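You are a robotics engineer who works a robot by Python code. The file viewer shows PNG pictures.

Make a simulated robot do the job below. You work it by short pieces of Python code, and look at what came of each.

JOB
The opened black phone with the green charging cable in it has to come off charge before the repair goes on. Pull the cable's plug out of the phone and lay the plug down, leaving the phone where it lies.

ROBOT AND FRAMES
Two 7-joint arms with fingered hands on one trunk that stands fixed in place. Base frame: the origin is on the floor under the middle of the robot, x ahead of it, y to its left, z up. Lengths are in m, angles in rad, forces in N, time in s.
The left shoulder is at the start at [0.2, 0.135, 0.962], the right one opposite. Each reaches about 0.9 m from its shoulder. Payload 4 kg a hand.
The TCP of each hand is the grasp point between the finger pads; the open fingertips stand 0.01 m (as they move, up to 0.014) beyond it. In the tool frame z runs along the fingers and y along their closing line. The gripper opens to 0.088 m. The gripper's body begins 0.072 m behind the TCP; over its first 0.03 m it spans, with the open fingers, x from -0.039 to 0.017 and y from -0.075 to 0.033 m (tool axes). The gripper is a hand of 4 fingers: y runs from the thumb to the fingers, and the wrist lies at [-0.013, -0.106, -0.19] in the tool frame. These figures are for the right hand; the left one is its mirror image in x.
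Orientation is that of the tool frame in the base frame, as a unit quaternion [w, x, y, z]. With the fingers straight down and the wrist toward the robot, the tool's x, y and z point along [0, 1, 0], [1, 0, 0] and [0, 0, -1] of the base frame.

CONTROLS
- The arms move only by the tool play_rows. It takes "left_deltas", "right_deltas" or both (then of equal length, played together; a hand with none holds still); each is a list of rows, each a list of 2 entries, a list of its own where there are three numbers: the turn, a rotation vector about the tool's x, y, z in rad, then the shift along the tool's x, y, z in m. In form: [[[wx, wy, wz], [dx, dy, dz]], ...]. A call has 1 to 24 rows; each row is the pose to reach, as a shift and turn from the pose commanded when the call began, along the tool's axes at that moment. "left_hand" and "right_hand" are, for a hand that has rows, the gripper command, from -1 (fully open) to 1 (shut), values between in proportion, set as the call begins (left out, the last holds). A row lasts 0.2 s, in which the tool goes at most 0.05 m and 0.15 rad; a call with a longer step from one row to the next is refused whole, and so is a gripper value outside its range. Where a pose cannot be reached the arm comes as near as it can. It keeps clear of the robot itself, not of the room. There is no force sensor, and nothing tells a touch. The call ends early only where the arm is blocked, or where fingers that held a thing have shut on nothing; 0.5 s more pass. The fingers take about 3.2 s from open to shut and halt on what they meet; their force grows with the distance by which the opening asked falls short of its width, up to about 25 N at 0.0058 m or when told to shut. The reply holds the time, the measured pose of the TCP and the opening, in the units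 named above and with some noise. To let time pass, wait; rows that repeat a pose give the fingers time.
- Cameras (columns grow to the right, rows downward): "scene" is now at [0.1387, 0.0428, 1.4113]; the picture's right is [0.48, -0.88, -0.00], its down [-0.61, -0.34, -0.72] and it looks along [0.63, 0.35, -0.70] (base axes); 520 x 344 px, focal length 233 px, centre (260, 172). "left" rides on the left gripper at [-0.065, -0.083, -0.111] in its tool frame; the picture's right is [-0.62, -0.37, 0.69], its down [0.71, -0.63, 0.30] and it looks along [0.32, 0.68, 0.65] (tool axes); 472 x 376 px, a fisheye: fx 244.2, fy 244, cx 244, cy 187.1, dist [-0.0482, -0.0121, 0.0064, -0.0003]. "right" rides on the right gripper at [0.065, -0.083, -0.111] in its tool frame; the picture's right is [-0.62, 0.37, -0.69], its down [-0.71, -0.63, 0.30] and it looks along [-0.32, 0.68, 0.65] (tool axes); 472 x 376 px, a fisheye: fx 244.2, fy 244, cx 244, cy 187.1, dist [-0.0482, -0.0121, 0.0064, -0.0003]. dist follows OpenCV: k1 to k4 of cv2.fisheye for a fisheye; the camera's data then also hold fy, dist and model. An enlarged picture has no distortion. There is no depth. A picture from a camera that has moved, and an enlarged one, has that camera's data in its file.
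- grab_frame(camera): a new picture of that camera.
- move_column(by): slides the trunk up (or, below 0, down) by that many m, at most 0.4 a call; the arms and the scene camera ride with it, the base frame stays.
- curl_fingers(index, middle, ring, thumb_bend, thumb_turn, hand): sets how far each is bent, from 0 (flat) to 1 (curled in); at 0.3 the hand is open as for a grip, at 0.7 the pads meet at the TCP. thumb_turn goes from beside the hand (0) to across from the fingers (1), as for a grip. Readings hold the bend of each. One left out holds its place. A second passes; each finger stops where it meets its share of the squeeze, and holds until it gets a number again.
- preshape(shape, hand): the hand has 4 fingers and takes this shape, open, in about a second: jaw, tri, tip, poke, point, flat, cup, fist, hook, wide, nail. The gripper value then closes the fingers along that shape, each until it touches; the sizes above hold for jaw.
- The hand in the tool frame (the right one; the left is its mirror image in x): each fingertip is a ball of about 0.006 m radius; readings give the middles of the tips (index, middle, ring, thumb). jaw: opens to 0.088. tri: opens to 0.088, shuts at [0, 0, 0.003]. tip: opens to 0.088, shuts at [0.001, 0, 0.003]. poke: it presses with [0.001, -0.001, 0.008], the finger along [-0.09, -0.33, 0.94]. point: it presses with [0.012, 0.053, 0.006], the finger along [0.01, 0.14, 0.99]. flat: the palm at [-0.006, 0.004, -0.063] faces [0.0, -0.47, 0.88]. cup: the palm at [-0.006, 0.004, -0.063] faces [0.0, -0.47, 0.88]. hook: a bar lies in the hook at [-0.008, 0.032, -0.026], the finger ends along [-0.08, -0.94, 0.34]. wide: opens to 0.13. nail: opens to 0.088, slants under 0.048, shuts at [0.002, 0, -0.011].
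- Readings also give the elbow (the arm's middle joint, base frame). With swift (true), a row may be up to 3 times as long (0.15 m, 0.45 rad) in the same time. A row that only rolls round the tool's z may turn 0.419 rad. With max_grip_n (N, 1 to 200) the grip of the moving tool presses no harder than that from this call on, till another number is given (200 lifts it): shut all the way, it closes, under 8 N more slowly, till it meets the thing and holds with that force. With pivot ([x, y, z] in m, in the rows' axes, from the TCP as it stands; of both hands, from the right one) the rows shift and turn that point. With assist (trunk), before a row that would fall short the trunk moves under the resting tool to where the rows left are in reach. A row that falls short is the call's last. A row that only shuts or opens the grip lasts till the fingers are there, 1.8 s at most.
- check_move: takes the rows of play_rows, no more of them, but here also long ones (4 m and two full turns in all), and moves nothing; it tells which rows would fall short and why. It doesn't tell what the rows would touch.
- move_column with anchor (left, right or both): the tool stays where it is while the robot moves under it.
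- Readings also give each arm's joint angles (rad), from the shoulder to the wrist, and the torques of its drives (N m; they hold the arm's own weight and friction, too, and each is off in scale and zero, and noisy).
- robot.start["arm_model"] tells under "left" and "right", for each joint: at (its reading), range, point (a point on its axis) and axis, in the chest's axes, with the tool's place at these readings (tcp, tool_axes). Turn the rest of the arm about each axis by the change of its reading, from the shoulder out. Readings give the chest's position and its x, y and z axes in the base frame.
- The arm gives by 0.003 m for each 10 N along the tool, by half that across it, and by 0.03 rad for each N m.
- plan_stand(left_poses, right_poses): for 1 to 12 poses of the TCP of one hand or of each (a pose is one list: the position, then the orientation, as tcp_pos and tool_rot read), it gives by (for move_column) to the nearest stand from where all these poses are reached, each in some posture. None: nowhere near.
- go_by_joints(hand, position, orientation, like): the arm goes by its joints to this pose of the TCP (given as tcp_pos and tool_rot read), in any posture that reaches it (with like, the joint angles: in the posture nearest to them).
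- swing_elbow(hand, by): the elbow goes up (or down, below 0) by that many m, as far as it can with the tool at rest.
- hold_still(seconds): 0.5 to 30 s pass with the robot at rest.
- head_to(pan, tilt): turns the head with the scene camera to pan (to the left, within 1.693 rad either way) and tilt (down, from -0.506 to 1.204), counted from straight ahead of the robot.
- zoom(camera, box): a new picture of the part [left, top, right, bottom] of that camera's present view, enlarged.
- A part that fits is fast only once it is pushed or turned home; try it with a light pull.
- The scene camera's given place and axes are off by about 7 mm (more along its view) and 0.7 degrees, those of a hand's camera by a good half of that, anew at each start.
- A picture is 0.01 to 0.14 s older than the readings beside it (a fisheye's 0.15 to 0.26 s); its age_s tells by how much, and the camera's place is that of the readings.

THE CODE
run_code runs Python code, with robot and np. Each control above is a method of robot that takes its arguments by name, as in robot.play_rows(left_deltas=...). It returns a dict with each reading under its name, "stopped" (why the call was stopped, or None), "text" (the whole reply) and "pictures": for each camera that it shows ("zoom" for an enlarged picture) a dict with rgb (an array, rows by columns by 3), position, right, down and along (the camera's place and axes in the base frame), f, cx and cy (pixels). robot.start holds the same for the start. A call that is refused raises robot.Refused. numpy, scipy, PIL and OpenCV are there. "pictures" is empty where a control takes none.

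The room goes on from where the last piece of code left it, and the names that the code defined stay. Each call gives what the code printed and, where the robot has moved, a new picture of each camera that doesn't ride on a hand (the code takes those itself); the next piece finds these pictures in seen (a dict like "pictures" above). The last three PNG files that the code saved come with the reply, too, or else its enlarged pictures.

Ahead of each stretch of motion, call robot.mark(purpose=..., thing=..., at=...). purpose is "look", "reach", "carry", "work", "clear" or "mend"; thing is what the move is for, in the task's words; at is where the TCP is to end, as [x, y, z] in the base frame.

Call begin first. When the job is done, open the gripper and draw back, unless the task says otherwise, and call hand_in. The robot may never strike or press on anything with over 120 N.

Request:
begin()

```text
The code runs in /workdir/runs/start0.
t: 0.0
left_tcp_pos: [0.5773, 0.3037, 0.9216]
left_tool_rot: [-0.001, 0.707, 0.707, -0.001]
left_width: 0.0875
left_shape: jaw
left_bend: [0.3, 0.3, 0.3, 0.3, 0.97]
left_fingertips: [[-0.0048, 0.0491, 0.0015], [0.0092, 0.0502, 0.0023], [0.0232, 0.0503, 0.001], [0.0002, -0.0496, 0.0011]]
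left_joint angles: [0.494, 0.11, -0.101, 2.26, -2.087, -0.41, 1.637]
left_joint torques: [0.51, -8.13, -0.3, -4.44, 0.33, -0.09, 0.11]
left_elbow: [0.2672, 0.175, 1.3172]
right_tcp_pos: [0.6123, -0.1001, 0.9404]
right_tool_rot: [0.0, 0.707, 0.707, 0.0]
right_width: 0.0878
right_shape: jaw
right_bend: [0.3, 0.3, 0.3, 0.3, 0.97]
right_fingertips: [[0.0047, 0.0487, 0.0018], [-0.0088, 0.0507, 0.0028], [-0.0221, 0.0497, -0.0005], [-0.0005, -0.0501, 0.0009]]
right_joint angles: [-0.867, 0.037, -0.812, 2.292, -0.063, 0.178, 0.122]
right_joint torques: [-0.11, -5.13, -0.13, -5.1, 0.0, -0.53, 0.02]
right_elbow: [0.2477, -0.1258, 1.3228]
trunk travel left (down, up): [-0.417, 0.353]
chest position: [0.2016, 0.0001, 0.9616]
chest axes: [[1.0, 0.0, -0.0012], [0.0, 1.0, -0.0002], [0.0012, 0.0002, 1.0]]
head pan, tilt: [0.504, 0.77]
at 0 s; pictures: scene
```

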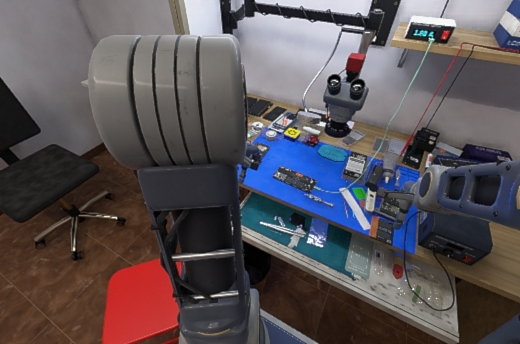

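```python
from PIL import Image
import json
print({k:(v if k!='pictures' else None) for k,v in robot.start.items() if k not in('text',)})
def save(p,name,s=1):
    im=Image.fromarray(np.asarray(p['rgb']).astype(np.uint8))
    if s!=1: im=im.resize((int(im.width*s),int(im.height*s)),Image.LANCZOS)
    im.save(name)
z=robot.zoom(camera='scene',box=[230,110,440,260])
print(z['text'])
zp=z['pictures']['zoom']; print({k:v for k,v in zp.items() if k!='rgb'}, zp['rgb'].shape)
save(zp,'z0.png',2)
l=robot.grab_frame(camera='left')['pictures']['left']; r=robot.grab_frame(camera='right')['pictures']['right']
save(l,'l.png',2); save(r,'r.png',2)
print({k:v for k,v in l.items() if k!='rgb'})
print({k:v for k,v in r.items() if k!='rgb'})
```

```text
{'stopped': None, 't': 0.0, 'left_tcp_pos': [0.5773, 0.3037, 0.9216], 'left_tool_rot': [-0.001, 0.707, 0.707, -0.001], 'left_width': 0.0875, 'left_shape': 'jaw', 'left_bend': [0.3, 0.3, 0.3, 0.3, 0.97], 'left_fingertips': [[-0.0048, 0.0491, 0.0015], [0.0092, 0.0502, 0.0023], [0.0232, 0.0503, 0.001], [0.0002, -0.0496, 0.0011]], 'left_joint angles': [0.494, 0.11, -0.101, 2.26, -2.087, -0.41, 1.637], 'left_joint torques': [0.51, -8.13, -0.3, -4.44, 0.33, -0.09, 0.11], 'left_elbow': [0.2672, 0.175, 1.3172], 'right_tcp_pos': [0.6123, -0.1001, 0.9404], 'right_tool_rot': [0.0, 0.707, 0.707, 0.0], 'right_width': 0.0878, 'right_shape': 'jaw', 'right_bend': [0.3, 0.3, 0.3, 0.3, 0.97], 'right_fingertips': [[0.0047, 0.0487, 0.0018], [-0.0088, 0.0507, 0.0028], [-0.0221, 0.0497, -0.0005], [-0.0005, -0.0501, 0.0009]], 'right_joint angles': [-0.867, 0.037, -0.812, 2.292, -0.063, 0.178, 0.122], 'right_joint torques': [-0.11, -5.13, -0.13, -5.1, 0.0, -0.53, 0.02], 'right_elbow': [0.2477, -0.1258, 1.3228], 'trunk travel left (down, up)': [-0.417, 0.353], 'chest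 position': [0.2016, 0.0001, 0.9616], 'chest axes': [[1.0, 0.0, -0.0012], [0.0, 1.0, -0.0002], [0.0012, 0.0002, 1.0]], 'head pan, tilt': [0.504, 0.77], 'pictures': None, 'arm_model': {'left': {'at': [0.49463, 0.11048, -0.10088, 2.26003, -2.08741, -0.40963, 1.63625], 'range': [[-2.16421, 2.16421], [-1.46608, 2.05949], [-2.56563, 2.56563], [0.03491, 2.56563], [-2.86234, 2.86234], [-2.00713, 2.00713], [-3.00197, 3.00197]], 'point': [[-0.001, 0.1349, -0.1495], [-0.0012, 0.1349, 0.0005], [0.0092, 0.1405, 0.108], [0.0638, 0.1743, 0.3548], [0.1446, 0.2296, 0.3074], [0.2694, 0.316, 0.1518], [0.3116, 0.316, 0.0959]], 'axis': [[-0.0012, -0.0002, 1.0], [-0.4746, 0.8802, -0.0004], [-0.0959, -0.0522, -0.994], [-0.5604, 0.8282, 0.0106], [-0.5739, -0.3975, 0.716], [0.796, -0.0655, 0.6017], [-0.603, -0.0001, 0.7977]], 'slides': [False, False, False, False, False, False, False], 'tcp': [0.3755, 0.3034, -0.0379], 'tool_axes': [[0.0001, 1.0, 0.0001], [1.0, -0.0001, 0.0015], [0.0015, 0.0001, -1.0]]}, 'right': {'at': [-0.86813, 0.03752, -0.8121, 2.29249, -0.06266, 0.17855, 0.12305], 'range': [[-2.16421, 2.16421], [-1.46608, 2.05949], [-2.56563, 2.56563], [0.03491, 2.56563], [-2.86234, 2.86234], [-2.00713, 2.00713], [-3.00197, 3.00197]], 'point': [[-0.001, -0.1351, -0.1495], [-0.0012, -0.1351, 0.0005], [0.0013, -0.1321, 0.1085], [0.0441, -0.1228, 0.3597], [0.1442, -0.1183, 0.3175], [0.3037, -0.1133, 0.17], [0.346, -0.1132, 0.1142]], 'axis': [[0.0012, 0.0002, -1.0], [-0.7632, 0.6462, -0.0008], [0.023, 0.0285, 0.9993], [-0.0564, 0.998, -0.0271], [0.7341, 0.0231, -0.6786], [-0.0986, 0.9924, -0.073], [0.6031, 0.0013, -0.7977]], 'slides': [False, False, False, False, False, False, False], 'tcp': [0.4099, -0.1004, -0.0196], 'tool_axes': [[-0.0008, 1.0, 0.001], [1.0, 0.0008, 0.0016], [0.0016, 0.001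, -1.0]]}}}
2.29 times; it has an f, cx and cy of its own
{'position': array([0.1387, 0.0428, 1.4113]), 'right': array([ 4.837e-01, -8.752e-01, -5.000e-04]), 'down': array([-0.6096, -0.3365, -0.7178]), 'along': array([ 0.628 ,  0.3475, -0.6963]), 'f': 534.0, 'cx': 88.0, 'cy': 142.2, 'age_s': 0.047} (344, 520, 3)
{'position': array([0.4941, 0.2371, 1.0338]), 'right': array([-0.3681, -0.6204, -0.6926]), 'down': array([-0.6291,  0.7147, -0.3059]), 'along': array([ 0.6847,  0.3231, -0.6533]), 'f': 244.2, 'cx': 244.0, 'cy': 187.1, 'fy': 244.0, 'dist': array([-0.0482, -0.0121,  0.0064, -0.0003]), 'model': 'fisheye', 'age_s': 0.236}
{'position': array([ 0.5292, -0.0338,  1.0524]), 'right': array([ 0.3711, -0.6198,  0.6914]), 'down': array([-0.6294, -0.7154, -0.3035]), 'along': array([ 0.6828, -0.3227, -0.6556]), 'f': 244.2, 'cx': 244.0, 'cy': 187.1, 'fy': 244.0, 'dist': array([-0.0482, -0.0121,  0.0064, -0.0003]), 'model': 'fisheye', 'age_s': 0.192}
at 0 s; pictures: z0.png, l.png, r.png
```

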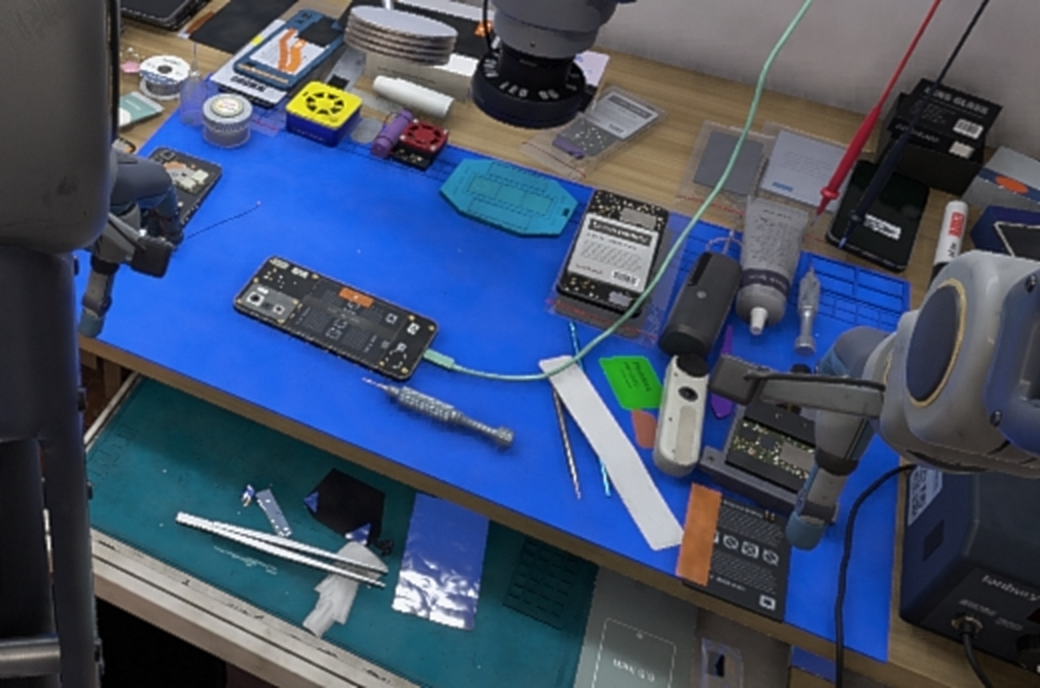

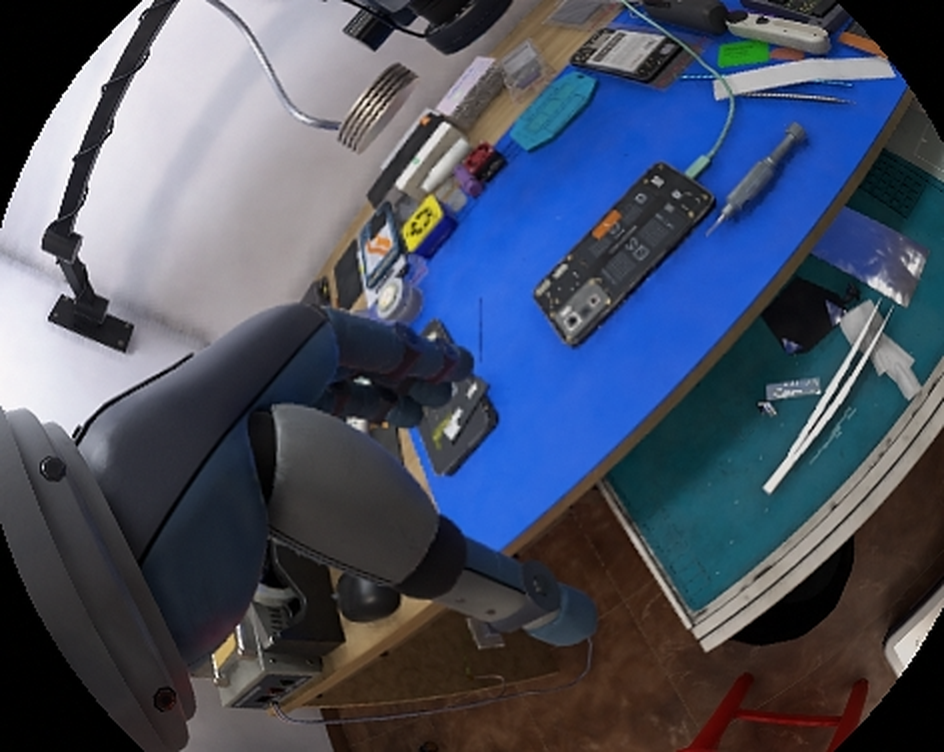

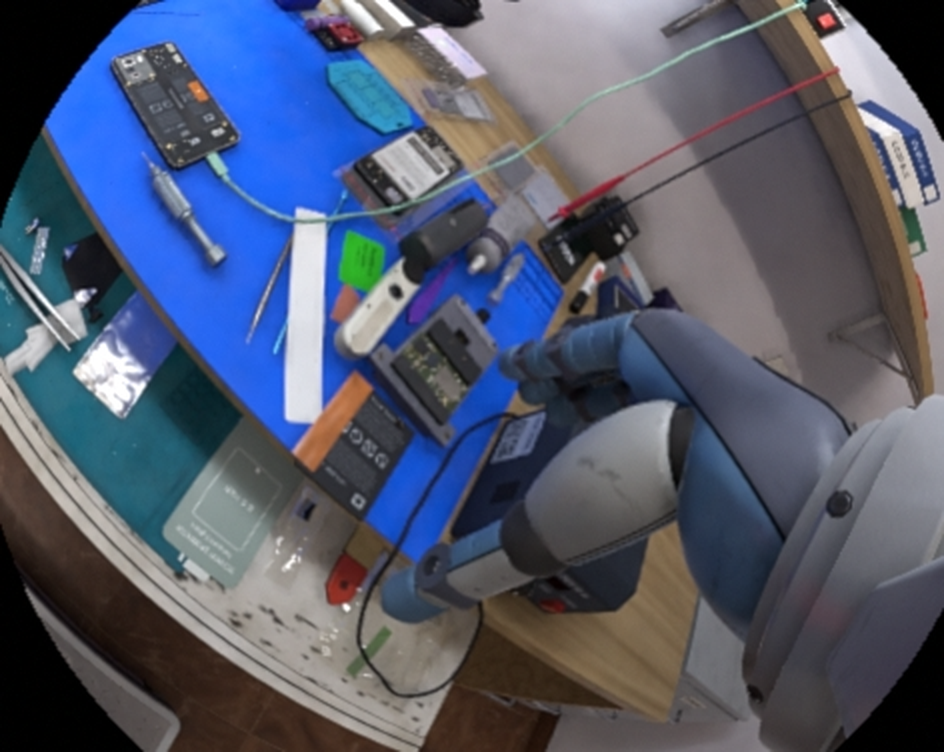

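```python
def zoom(cam,box,name,s=2):
    z=robot.zoom(camera=cam,box=box); p=z['pictures']['zoom']; save(p,name,s)
    print(name,z['text'],{k:v for k,v in p.items() if k!='rgb'},p['rgb'].shape)
    return p
S1=zoom('scene',[268,155,354,212],'s1.png')
L1=zoom('left',[255,50,415,180],'l1.png')
R1=zoom('right',[40,10,180,140],'r1.png')
```

```text
s1.png 6.04 times; it has an f, cx and cy of its own {'position': array([0.1387, 0.0428, 1.4113]), 'right': array([ 4.837e-01, -8.752e-01, -5.000e-04]), 'down': array([-0.6096, -0.3365, -0.7178]), 'along': array([ 0.628 ,  0.3475, -0.6963]), 'f': 1405.3, 'cx': -47.8, 'cy': 102.6, 'age_s': 0.047} (344, 520, 3)
l1.png 1.88 times; it has an f, cx and cy of its own {'position': array([0.4941, 0.2371, 1.0338]), 'right': array([-0.3681, -0.6204, -0.6926]), 'down': array([-0.6291,  0.7147, -0.3059]), 'along': array([ 0.6847,  0.3231, -0.6533]), 'f': 458.3, 'cx': -20.9, 'cy': 440.3, 'age_s': 0.236} (472, 472, 3)
r1.png 0.99 times; it has an f, cx and cy of its own {'position': array([ 0.5292, -0.0338,  1.0524]), 'right': array([ 0.3711, -0.6198,  0.6914]), 'down': array([-0.6294, -0.7154, -0.3035]), 'along': array([ 0.6828, -0.3227, -0.6556]), 'f': 242.9, 'cx': 520.7, 'cy': 520.7, 'age_s': 0.192} (472, 472, 3)
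at 0 s; pictures: s1.png, l1.png, r1.png
```

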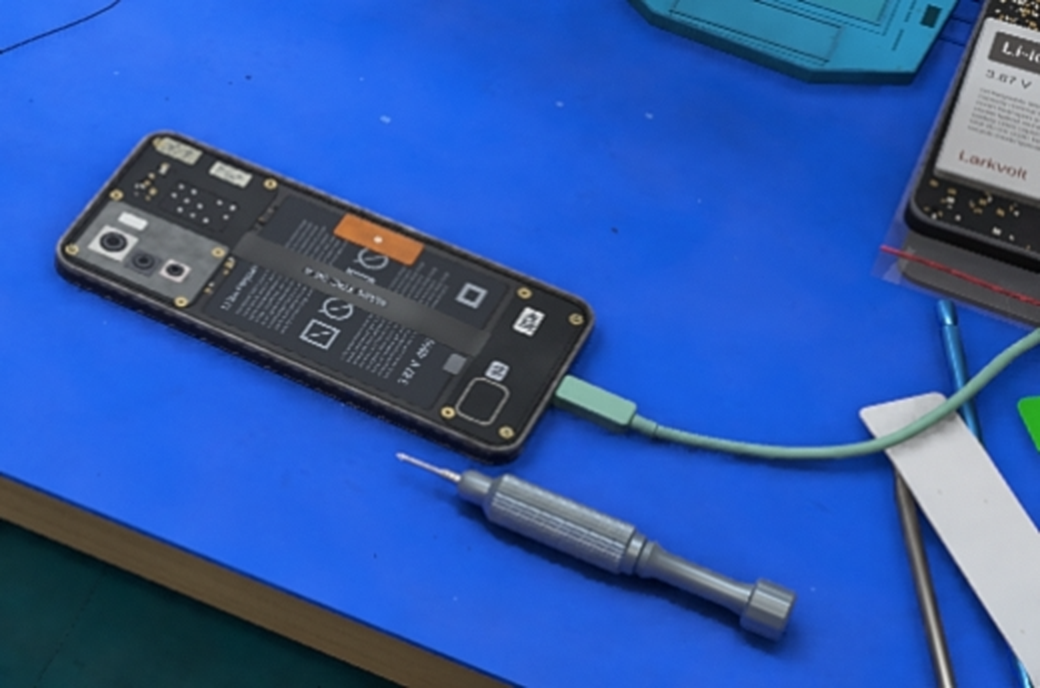

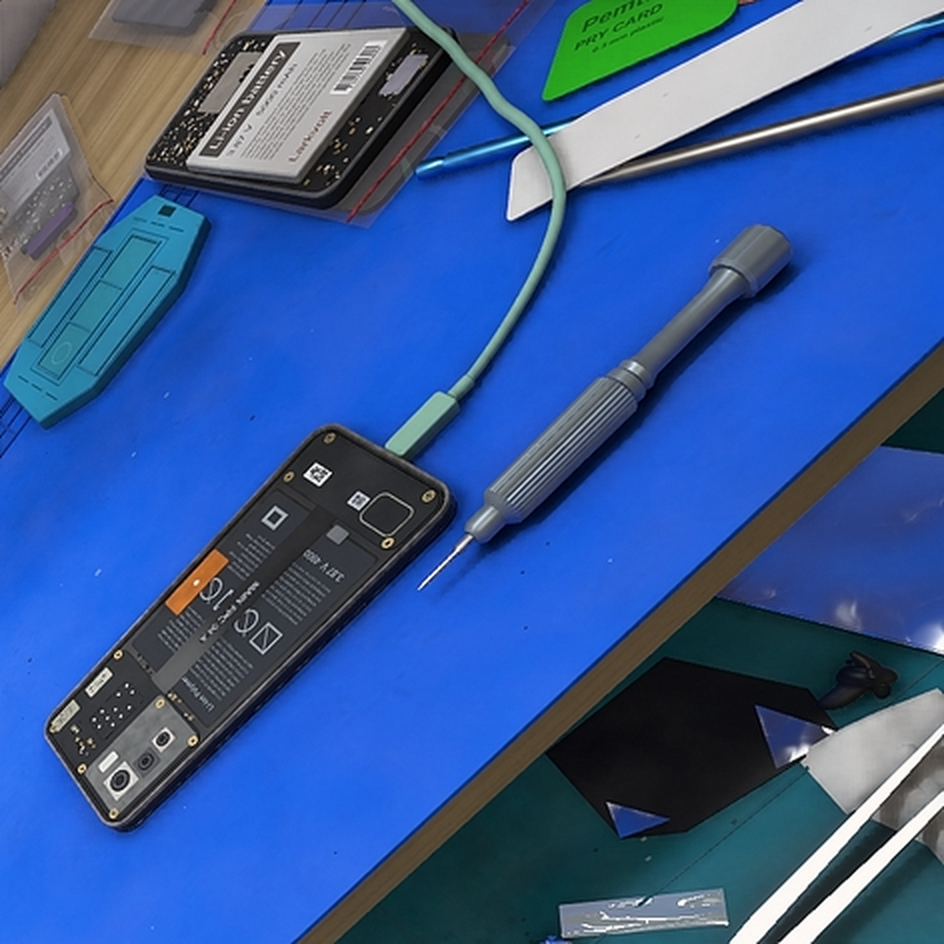

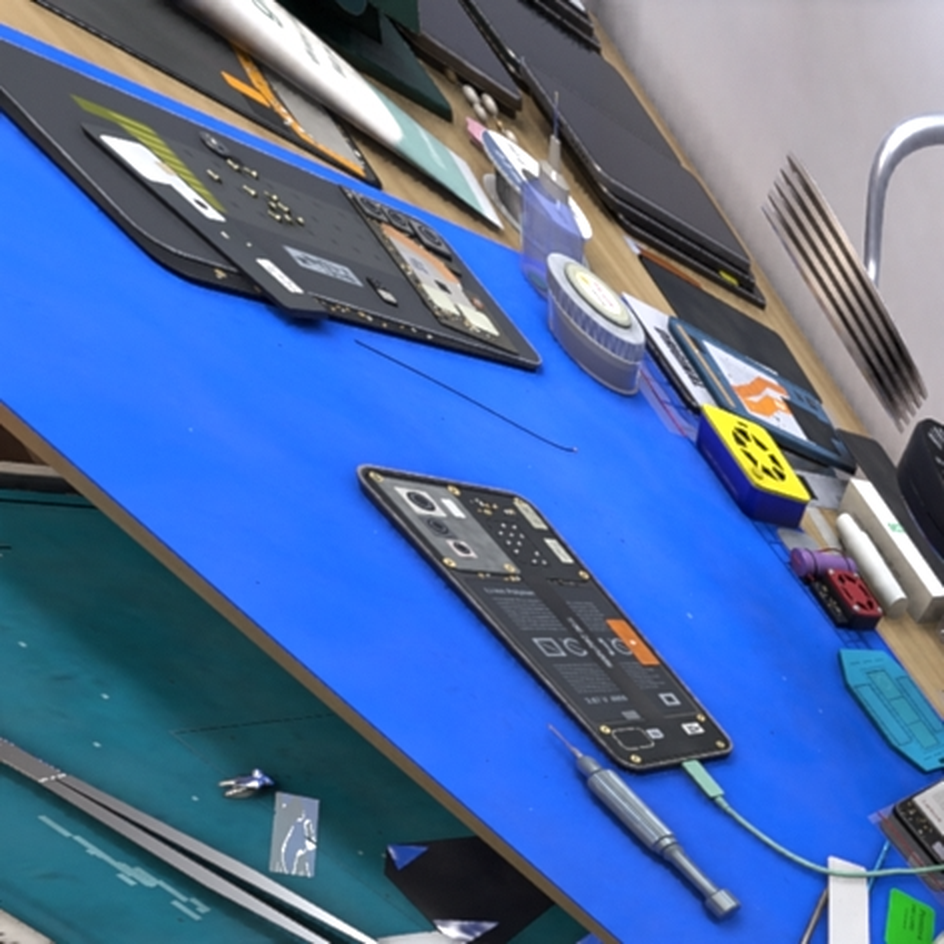

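```python
L2=zoom('left',[322,58,382,118],'l2.png')
R2=zoom('right',[75,52,135,112],'r2.png')
def ray(p,u,v,s=2):
    # u,v in the s-times enlarged image
    u=(u+0.5)/s-0.5; v=(v+0.5)/s-0.5
    x=(u-p['cx'])/p['f']; y=(v-p['cy'])/p.get('fy',p['f'])
    if p.get('model')=='fisheye':
        td=np.hypot(x,y); th=td; k=p['dist']
        for _ in range(30): th=td/(1+k[0]*th**2+k[1]*th**4+k[2]*th**6+k[3]*th**8)
        d=np.array([np.sin(th)*x/td,np.sin(th)*y/td,np.cos(th)])
    else: d=np.array([x,y,1.])
    d=d[0]*np.array(p['right'])+d[1]*np.array(p['down'])+d[2]*np.array(p['along'])
    return np.array(p['position']),d/np.linalg.norm(d)
def tri(rays):
    A=np.zeros((3,3));b=np.zeros(3)
    for o,d in rays:
        M=np.eye(3)-np.outer(d,d);A+=M;b+=M@o
    x=np.linalg.solve(A,b)
    return x,[round(float(np.linalg.norm(np.cross(x-o,d)))*1000,1) for o,d in rays]
def onz(r,z):
    o,d=r; return o+d*(z-o[2])/d[2]
np.set_printoptions(precision=4,suppress=True,linewidth=150)
pts={'br_far':[(576,320),(329,439),(721,744)],
'br_near':[(506,432),(429,496),(636,759)],
'b2_far':[(525,293),(289,477),(701,717)],
'b2_near':[(447,412),(388,543),(605,730)],
'orange':[(378,239),(197,582),(633,642)],
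'm_far':[(270,183),(118,654),(584,575)],
'm_near':[(181,301),(193,741),(451,564)],
'top_near':[(72,249),(113,813),(375,477)],
'top_mid':[(116,195),(82,769),(455,490)],
'sd_tip':[(398,456),(419,588),(549,725)],
}
for k,v in pts.items():
    rs=[ray(p,*uv) for p,uv in zip((S1,L1,R1),v)]
    print(k,*tri(rs),'LR',*tri(rs[1:]))
```

```text
l2.png 4.72 times; it has an f, cx and cy of its own {'position': array([0.4941, 0.2371, 1.0338]), 'right': array([-0.3681, -0.6204, -0.6926]), 'down': array([-0.6291,  0.7147, -0.3059]), 'along': array([ 0.6847,  0.3231, -0.6533]), 'f': 1152.1, 'cx': -396.8, 'cy': 818.0, 'age_s': 0.236} (472, 472, 3)
r2.png 3.57 times; it has an f, cx and cy of its own {'position': array([ 0.5292, -0.0338,  1.0524]), 'right': array([ 0.3711, -0.6198,  0.6914]), 'down': array([-0.6294, -0.7154, -0.3035]), 'along': array([ 0.6828, -0.3227, -0.6556]), 'f': 873.0, 'cx': 913.3, 'cy': 753.6, 'age_s': 0.192} (472, 472, 3)
br_far [0.7963 0.1447 0.7501] [12.1, 5.7, 7.1] LR [0.7989 0.1383 0.7488] [0.2, 0.2]
br_near [0.7389 0.148  0.7501] [11.8, 5.9, 6.7] LR [0.7407 0.1415 0.7492] [0.6, 0.6]
b2_far [0.7999 0.1636 0.7497] [12.0, 6.0, 6.6] LR [0.8018 0.1572 0.7491] [0.1, 0.1]
b2_near [0.7389 0.1674 0.7487] [11.8, 6.3, 6.3] LR [0.7402 0.1608 0.7485] [0.4, 0.4]
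orange [0.8035 0.2162 0.7464] [11.9, 7.0, 5.5] LR [0.8034 0.2093 0.7479] [0.2, 0.2]
m_far [0.8146 0.2604 0.7432] [11.6, 7.7, 4.4] LR [0.8127 0.2527 0.7465] [0.7, 0.7]
m_near [0.7493 0.265  0.7412] [10.4, 7.3, 3.5] LR [0.7475 0.2575 0.7448] [0.1, 0.1]
top_near [0.7557 0.3094 0.7393] [9.3, 7.4, 2.2] LR [0.7524 0.301  0.7447] [0.6, 0.6]
top_mid [0.7879 0.3077 0.7391] [9.9, 7.6, 2.6] LR [0.7845 0.2992 0.7445] [0.1, 0.1]
sd_tip [0.7155 0.1749 0.7479] [11.2, 6.3, 5.7] LR [0.7164 0.1685 0.7484] [0.7, 0.7]
at 0 s; pictures: l2.png, r2.png
```

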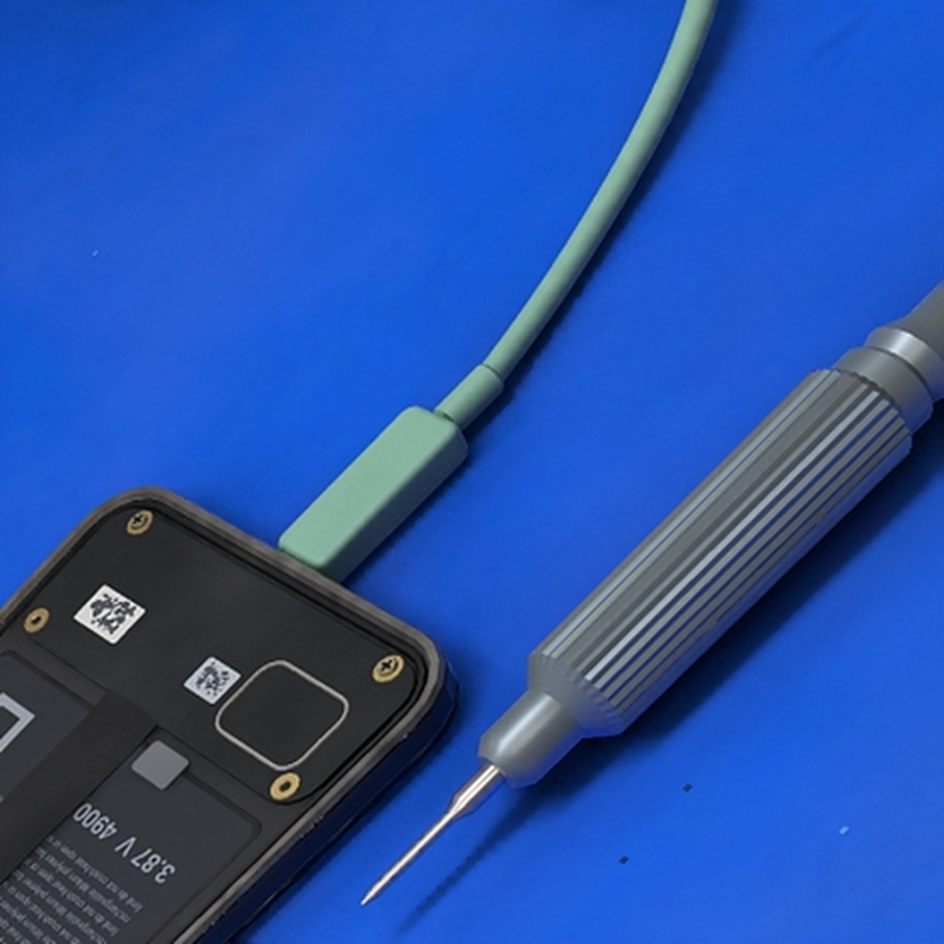

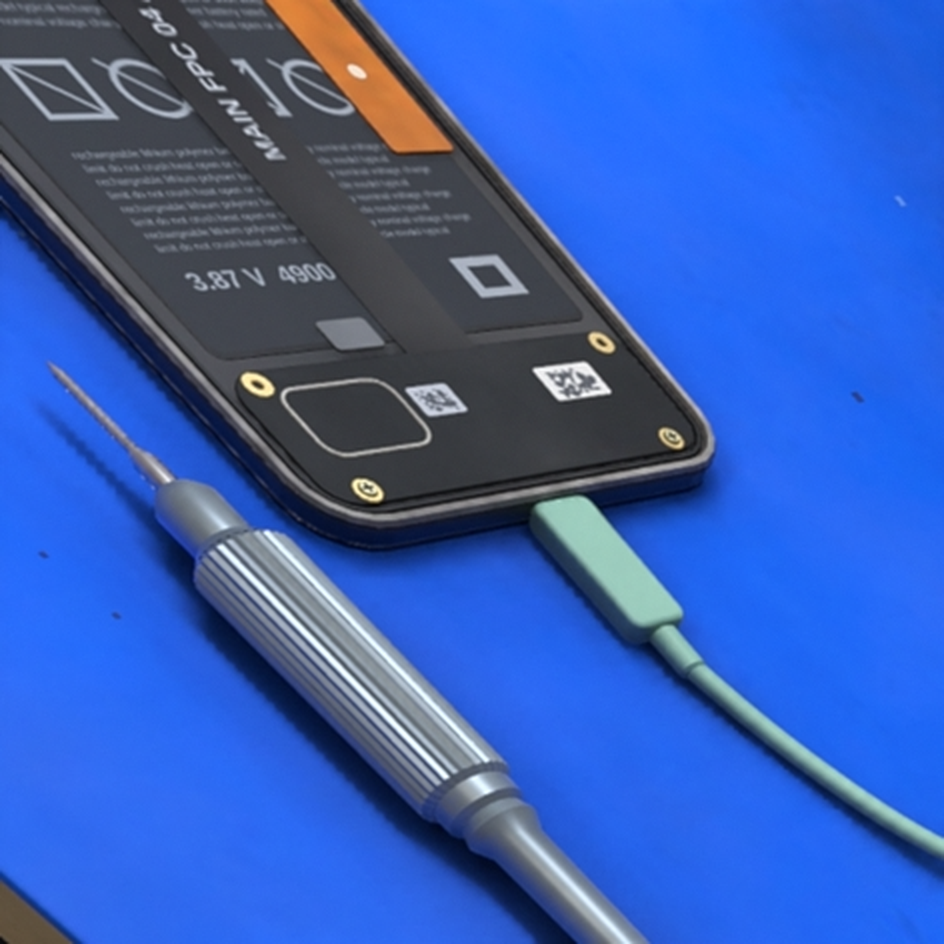

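```python
S0=robot.grab_frame(camera='scene')['pictures']['scene']; L0=l; R0=r
S2=zoom('scene',[270,10,470,200],'s2.png')
L3=zoom('left',[130,0,330,110],'l3.png')
R3=zoom('right',[140,0,300,130],'r3.png')
```

```text
s2.png 1.81 times; it has an f, cx and cy of its own {'position': array([0.1387, 0.0428, 1.4113]), 'right': array([ 0.4837, -0.8752, -0.0005]), 'down': array([-0.6096, -0.3365, -0.7178]), 'along': array([ 0.628 ,  0.3475, -0.6963]), 'f': 421.6, 'cx': 60.8, 'cy': 293.3, 'age_s': 0.047} (344, 520, 3)
l3.png 1.58 times; it has an f, cx and cy of its own {'position': array([0.4941, 0.2371, 1.0338]), 'right': array([-0.3681, -0.6204, -0.6926]), 'down': array([-0.6291,  0.7147, -0.3059]), 'along': array([ 0.6847,  0.3231, -0.6533]), 'f': 386.1, 'cx': 276.6, 'cy': 526.6, 'age_s': 0.236} (472, 472, 3)
r3.png 2.03 times; it has an f, cx and cy of its own {'position': array([ 0.5292, -0.0338,  1.0524]), 'right': array([ 0.3711, -0.6198,  0.6914]), 'down': array([-0.6294, -0.7154, -0.3035]), 'along': array([ 0.6828, -0.3227, -0.6556]), 'f': 496.7, 'cx': 316.0, 'cy': 580.0, 'age_s': 0.192} (472, 472, 3)
at 0 s; pictures: s2.png, l3.png, r3.png
```

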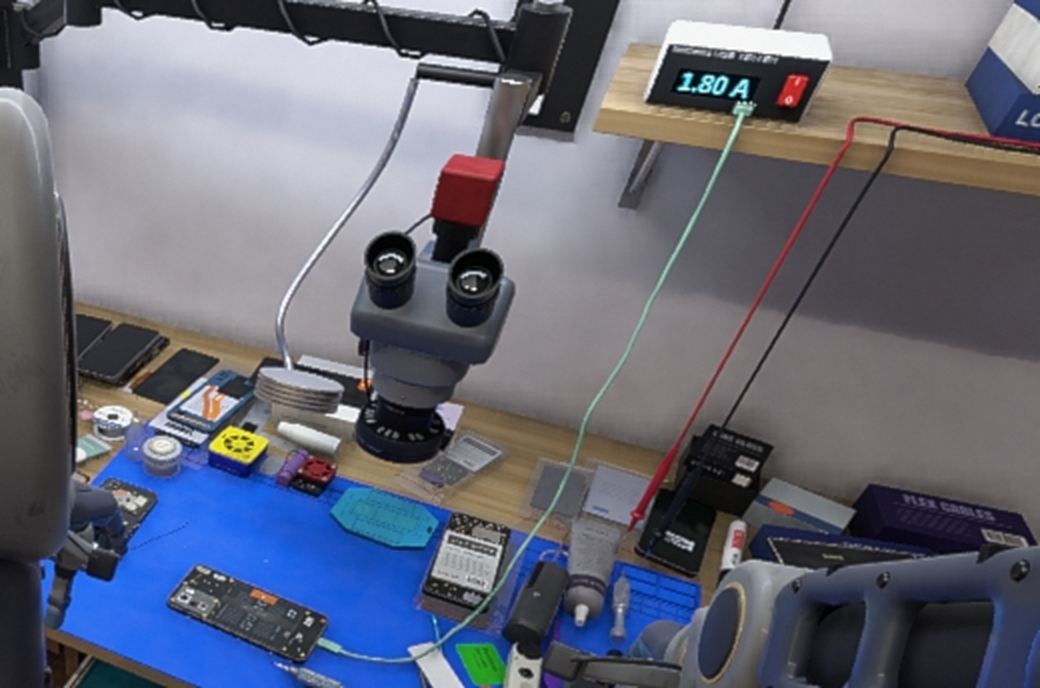

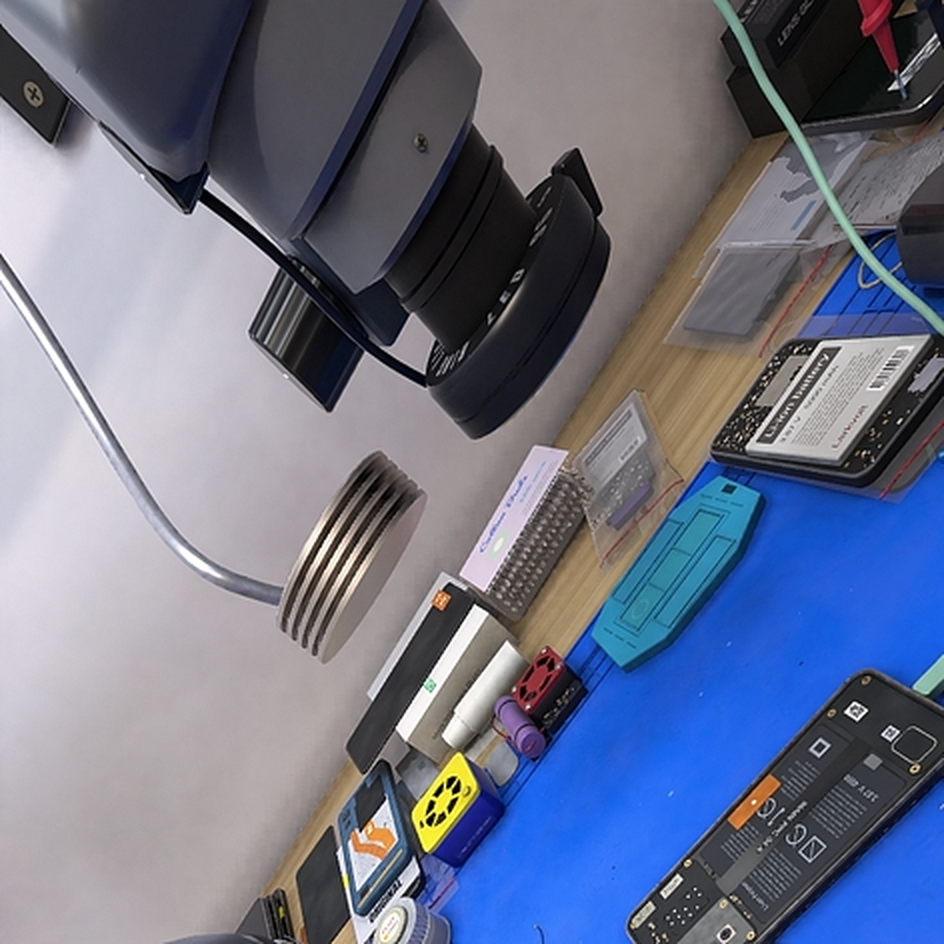

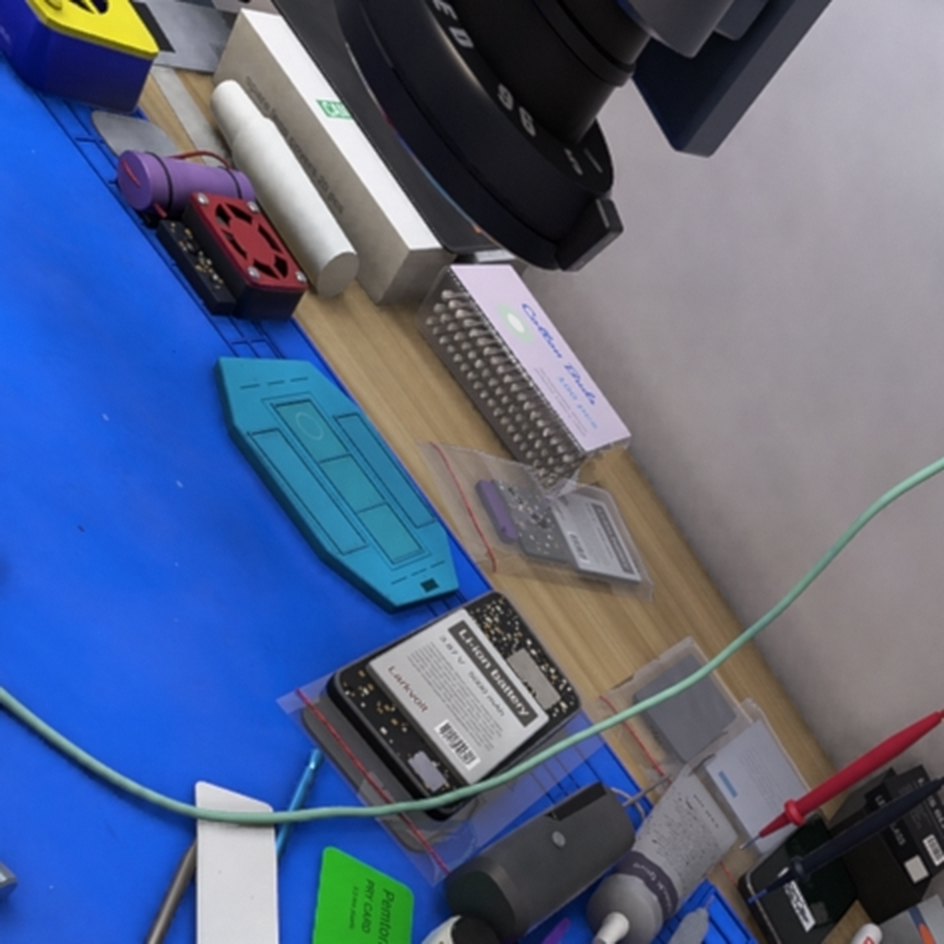

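```python
from scipy.spatial.transform import Rotation as Rot
from scipy.optimize import least_squares
for p in (S0,S1,S2): p['cam']='scene'
for p in (L0,L1,L2,L3): p['cam']='left'
for p in (R0,R1,R2,R3): p['cam']='right'
OFF={c:np.zeros(6) for c in('scene','left','right')}
def campose(p,off=None):
    off=(off or OFF)[p['cam']]
    M=np.array([p['right'],p['down'],p['along']]).T
    U,_,Vt=np.linalg.svd(M); M=U@Vt
    return np.array(p['position'])+M@off[:3], M@Rot.from_rotvec(off[3:]).as_matrix(), M
def cray(p,u,v,s=2,off=None):
    o,d=ray(p,u,v,s); o2,M2,M=campose(p,off)
    return o2,M2@M.T@d
def proj(p,X,s=2,off=None):
    o,M,_=campose(p,off); c=M.T@(np.array(X)-o)
    if p.get('model')=='fisheye':
        rr=np.hypot(c[0],c[1]); th=np.arctan2(rr,c[2]);k=p['dist']
        td=th*(1+k[0]*th**2+k[1]*th**4+k[2]*th**6+k[3]*th**8); x,y=c[0]/rr*td,c[1]/rr*td
    else: x,y=c[0]/c[2],c[1]/c[2]
    return (np.array([p['cx']+p['f']*x,p['cy']+p.get('fy',p['f'])*y])+0.5)*s-0.5
obs={k:[(p,uv) for p,uv in zip((S1,L1,R1),v)] for k,v in pts.items()}
obs['br_far']+=[(L2,(139,521)),(R2,(671,437))]
obs['br_near']+=[(L2,(387,668)),(R2,(367,489))]
obs['b2_far']+=[(L2,(36,620)),(R2,(601,342))]
obs['b2_near']+=[(L2,(285,786)),(R2,(257,384))]
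obs['orange']+=[(R2,(356,71))]
obs['sd_tip']+=[(L2,(363,903)),(R2,(49,362))]
obs['sp1']=[(S1,(649,116)),(L2,(95,253)),(R2,(900,201))]
obs['sp2']=[(S1,(440,541)),(L2,(687,788)),(R2,(116,615))]
obs['sp3']=[(S1,(375,555)),(L2,(624,860)),(R2,(43,554))]
obs['sp4']=[(S1,(614,230)),(L1,(250,394)),(R2,(857,397))]
obs['sp5']=[(S1,(560,104)),(L1,(167,418)),(R3,(106,418))]
obs['sp6']=[(S1,(385,119)),(L1,(98,572)),(R1,(641,510))]
for k in obs:
    if k.startswith('sp'):
        rs=[ray(p,*uv) for p,uv in obs[k]]
        print(k,*tri(rs),*tri(rs[1:]),[onz(r_,0.74)[:2] for r_ in rs])
```

```text
sp1 [0.8041 0.1352 0.814 ] [22.8, 23.8, 12.3] [0.802  0.1255 0.8064] [14.8, 14.8] [array([0.9117, 0.1689]), array([0.8613, 0.0994]), array([0.9049, 0.1789])]
sp2 [0.6939 0.1463 0.744 ] [16.8, 8.4, 9.8] [0.6966 0.1369 0.7423] [1.2, 1.2] [array([0.6944, 0.1636]), array([0.6968, 0.1362]), array([0.6992, 0.1387])]
sp3 [0.6916 0.1594 0.7397] [22.4, 12.1, 11.9] [0.6958 0.1476 0.7421] [1.2, 1.2] [array([0.6797, 0.1789]), array([0.6958, 0.147 ]), array([0.6983, 0.1494])]
sp4 [0.84   0.1446 0.7545] [14.7, 7.7, 9.5] [0.8449 0.1371 0.7527] [3.7, 3.7] [array([0.8503, 0.1611]), array([0.8669, 0.1322]), array([0.8528, 0.1421])]
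sp5 [0.8736 0.173  0.7647] [19.6, 9.7, 10.9] [0.8768 0.1628 0.762 ] [1.2, 1.2] [array([0.9025, 0.1987]), array([0.9056, 0.157 ]), array([0.905 , 0.1785])]
sp6 [0.8124 0.2332 0.7964] [5.8, 8.4, 14.1] [0.8155 0.2331 0.7976] [11.3, 11.3] [array([0.8649, 0.2503]), array([0.8711, 0.2316]), array([0.9016, 0.3059])]
at 0 s; pictures: none, as the robot has not moved
```

```python
import cv2
for k in ['sp1','sp4','sp5','sp6']: del obs[k]
obs['sp2']=[(S1,(375,555)),(L2,(687,788)),(R2,(116,615))]
obs['sp3']=[(L2,(624,860)),(R2,(43,554))]
obs['sp1']=[(S1,(649,116)),(L1,(250,394)),(R2,(900,201))]
del obs['sp1']
level=['br_far','br_near','b2_far','b2_near','m_far','m_near','top_near','top_mid']
def bundle(obs,extra=None,verbose=True):
    keys=list(obs); X0=np.array([tri([cray(p,*uv) for p,uv in obs[k]])[0] for k in keys])
    cams=['scene','left','right']
    sig={'scene':np.r_[.005,.005,.008,[.009]*3],'left':np.r_[.003,.003,.004,[.005]*3],'right':np.r_[.003,.003,.004,[.005]*3]}
    def res(x):
        off={c:x[6*i:6*i+6] for i,c in enumerate(cams)}; X=dict(zip(keys,x[18:].reshape(-1,3)))
        out=[off[c]/sig[c] for c in cams]
        for k in keys:
            for p,uv in obs[k]: out.append((proj(p,X[k],2,off)-uv)/1.5)
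        zs=np.array([X[k][2] for k in level]); out.append((zs-zs.mean())/0.0004)
        if extra: out+=extra(off,X)
        return np.concatenate(out)
    s=least_squares(res,np.r_[np.concatenate([OFF[c] for c in cams]),X0.ravel()],x_scale=0.001,loss='soft_l1',f_scale=2)
    C=np.linalg.inv(s.jac.T@s.jac); sd=np.sqrt(np.diag(C))
    for i,c in enumerate(cams): OFF[c]=s.x[6*i:6*i+6]; print(c,OFF[c],sd[6*i:6*i+6])
    X=dict(zip(keys,s.x[18:].reshape(-1,3)))
    if verbose:
        for i,k in enumerate(keys): print(k,X[k],sd[18+3*i:21+3*i],[round(float(np.linalg.norm(proj(p,X[k])-uv)),1) for p,uv in obs[k]])
    return X
X=bundle(obs)
def projN(p,P):
    o,M,_=campose(p); c=(P-o)@M
    if p.get('model')=='fisheye':
        rr=np.hypot(c[...,0],c[...,1]); th=np.arctan2(rr,c[...,2]);k=p['dist']
        td=th*(1+k[0]*th**2+k[1]*th**4+k[2]*th**6+k[3]*th**8); x,y=c[...,0]/rr*td,c[...,1]/rr*td
    else: x,y=c[...,0]/c[...,2],c[...,1]/c[...,2]
    return p['cx']+p['f']*x,p['cy']+p.get('fy',p['f'])*y
def ortho(p,z,x0,x1,y0,y1,res=0.0004,grid=0.02):
    xs=np.arange(x1,x0,-res); ys=np.arange(y1,y0,-res)
    P=np.stack(list(np.meshgrid(xs,ys,indexing='ij'))+[np.full((len(xs),len(ys)),z)],-1)
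    u,v=projN(p,P); im=cv2.remap(np.asarray(p['rgb']).astype(np.uint8),u.astype(np.float32),v.astype(np.float32),cv2.INTER_CUBIC)
    if grid:
        for x in np.arange(np.ceil(x0/grid)*grid,x1,grid):
            i=int(round((x1-x)/res)); cv2.putText(im,'%.2f'%x,(2,i+4),0,0.4,(255,255,0),1)
            for y in np.arange(np.ceil(y0/grid)*grid,y1,grid):
                j=int(round((y1-y)/res)); cv2.drawMarker(im,(j,i),(255,255,0),0,5,1)
        for y in np.arange(np.ceil(y0/grid)*grid,y1,grid):
            j=int(round((y1-y)/res)); cv2.putText(im,'%.2f'%y,(j-14,12),0,0.4,(255,255,0),1)
    return im
zt=np.mean([X[k][2] for k in level]); print(zt)
Image.fromarray(ortho(L1,zt,0.66,0.92,0.0,0.34,0.0003)).save('o1.png')
Image.fromarray(ortho(R1,zt,0.66,0.92,0.0,0.44,0.0004)).save('o2.png')
Image.fromarray(ortho(S1,zt,0.66,0.92,0.0,0.34,0.0003)).save('o3.png')
```

```text
scene [ 0.0055 -0.003  -0.0031 -0.0052  0.009   0.0025] [0.0046 0.0041 0.0062 0.0047 0.0052 0.0042]
left [ 0.0008  0.0003  0.0053  0.0008 -0.0011 -0.0021] [0.0025 0.0025 0.0039 0.0041 0.0043 0.0036]
right [-0.0005  0.0006 -0.006   0.0031 -0.0001  0.0017] [0.0025 0.0024 0.004  0.0041 0.0038 0.0038]
br_far [0.7952 0.1418 0.7525] [0.0061 0.0026 0.006 ] [0.5, 1.5, 0.8, 0.6, 0.1]
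br_near [0.738  0.1454 0.7526] [0.0054 0.0025 0.006 ] [1.3, 0.8, 0.6, 0.2, 0.5]
b2_far [0.7984 0.1606 0.7524] [0.0062 0.0026 0.006 ] [1.0, 0.6, 0.5, 0.4, 0.4]
b2_near [0.737  0.1644 0.7526] [0.0054 0.0026 0.006 ] [1.3, 0.5, 0.8, 0.1, 0.2]
orange [0.7984 0.2118 0.7527] [0.0062 0.003  0.0061] [1.0, 0.4, 0.3, 0.4]
m_far [0.8066 0.2541 0.7525] [0.0064 0.0034 0.006 ] [0.7, 0.6, 0.5]
m_near [0.7414 0.2579 0.7524] [0.0055 0.0033 0.006 ] [0.3, 0.9, 0.7]
top_near [0.7456 0.2998 0.7527] [0.0056 0.0038 0.006 ] [1.2, 1.3, 1.3]
top_mid [0.7766 0.298  0.7525] [0.006  0.0038 0.006 ] [1.0, 0.6, 1.0]
sd_tip [0.7127 0.1723 0.7531] [0.0051 0.0026 0.006 ] [3.1, 1.0, 2.3, 1.0, 1.2]
sp2 [0.6942 0.1408 0.7454] [0.0049 0.0025 0.006 ] [92.3, 1.0, 0.7]
sp3 [0.6933 0.1513 0.7456] [0.0049 0.0025 0.006 ] [0.1, 0.2]
0.7525198049739174
at 0 s; pictures: o1.png, o2.png, o3.png
```

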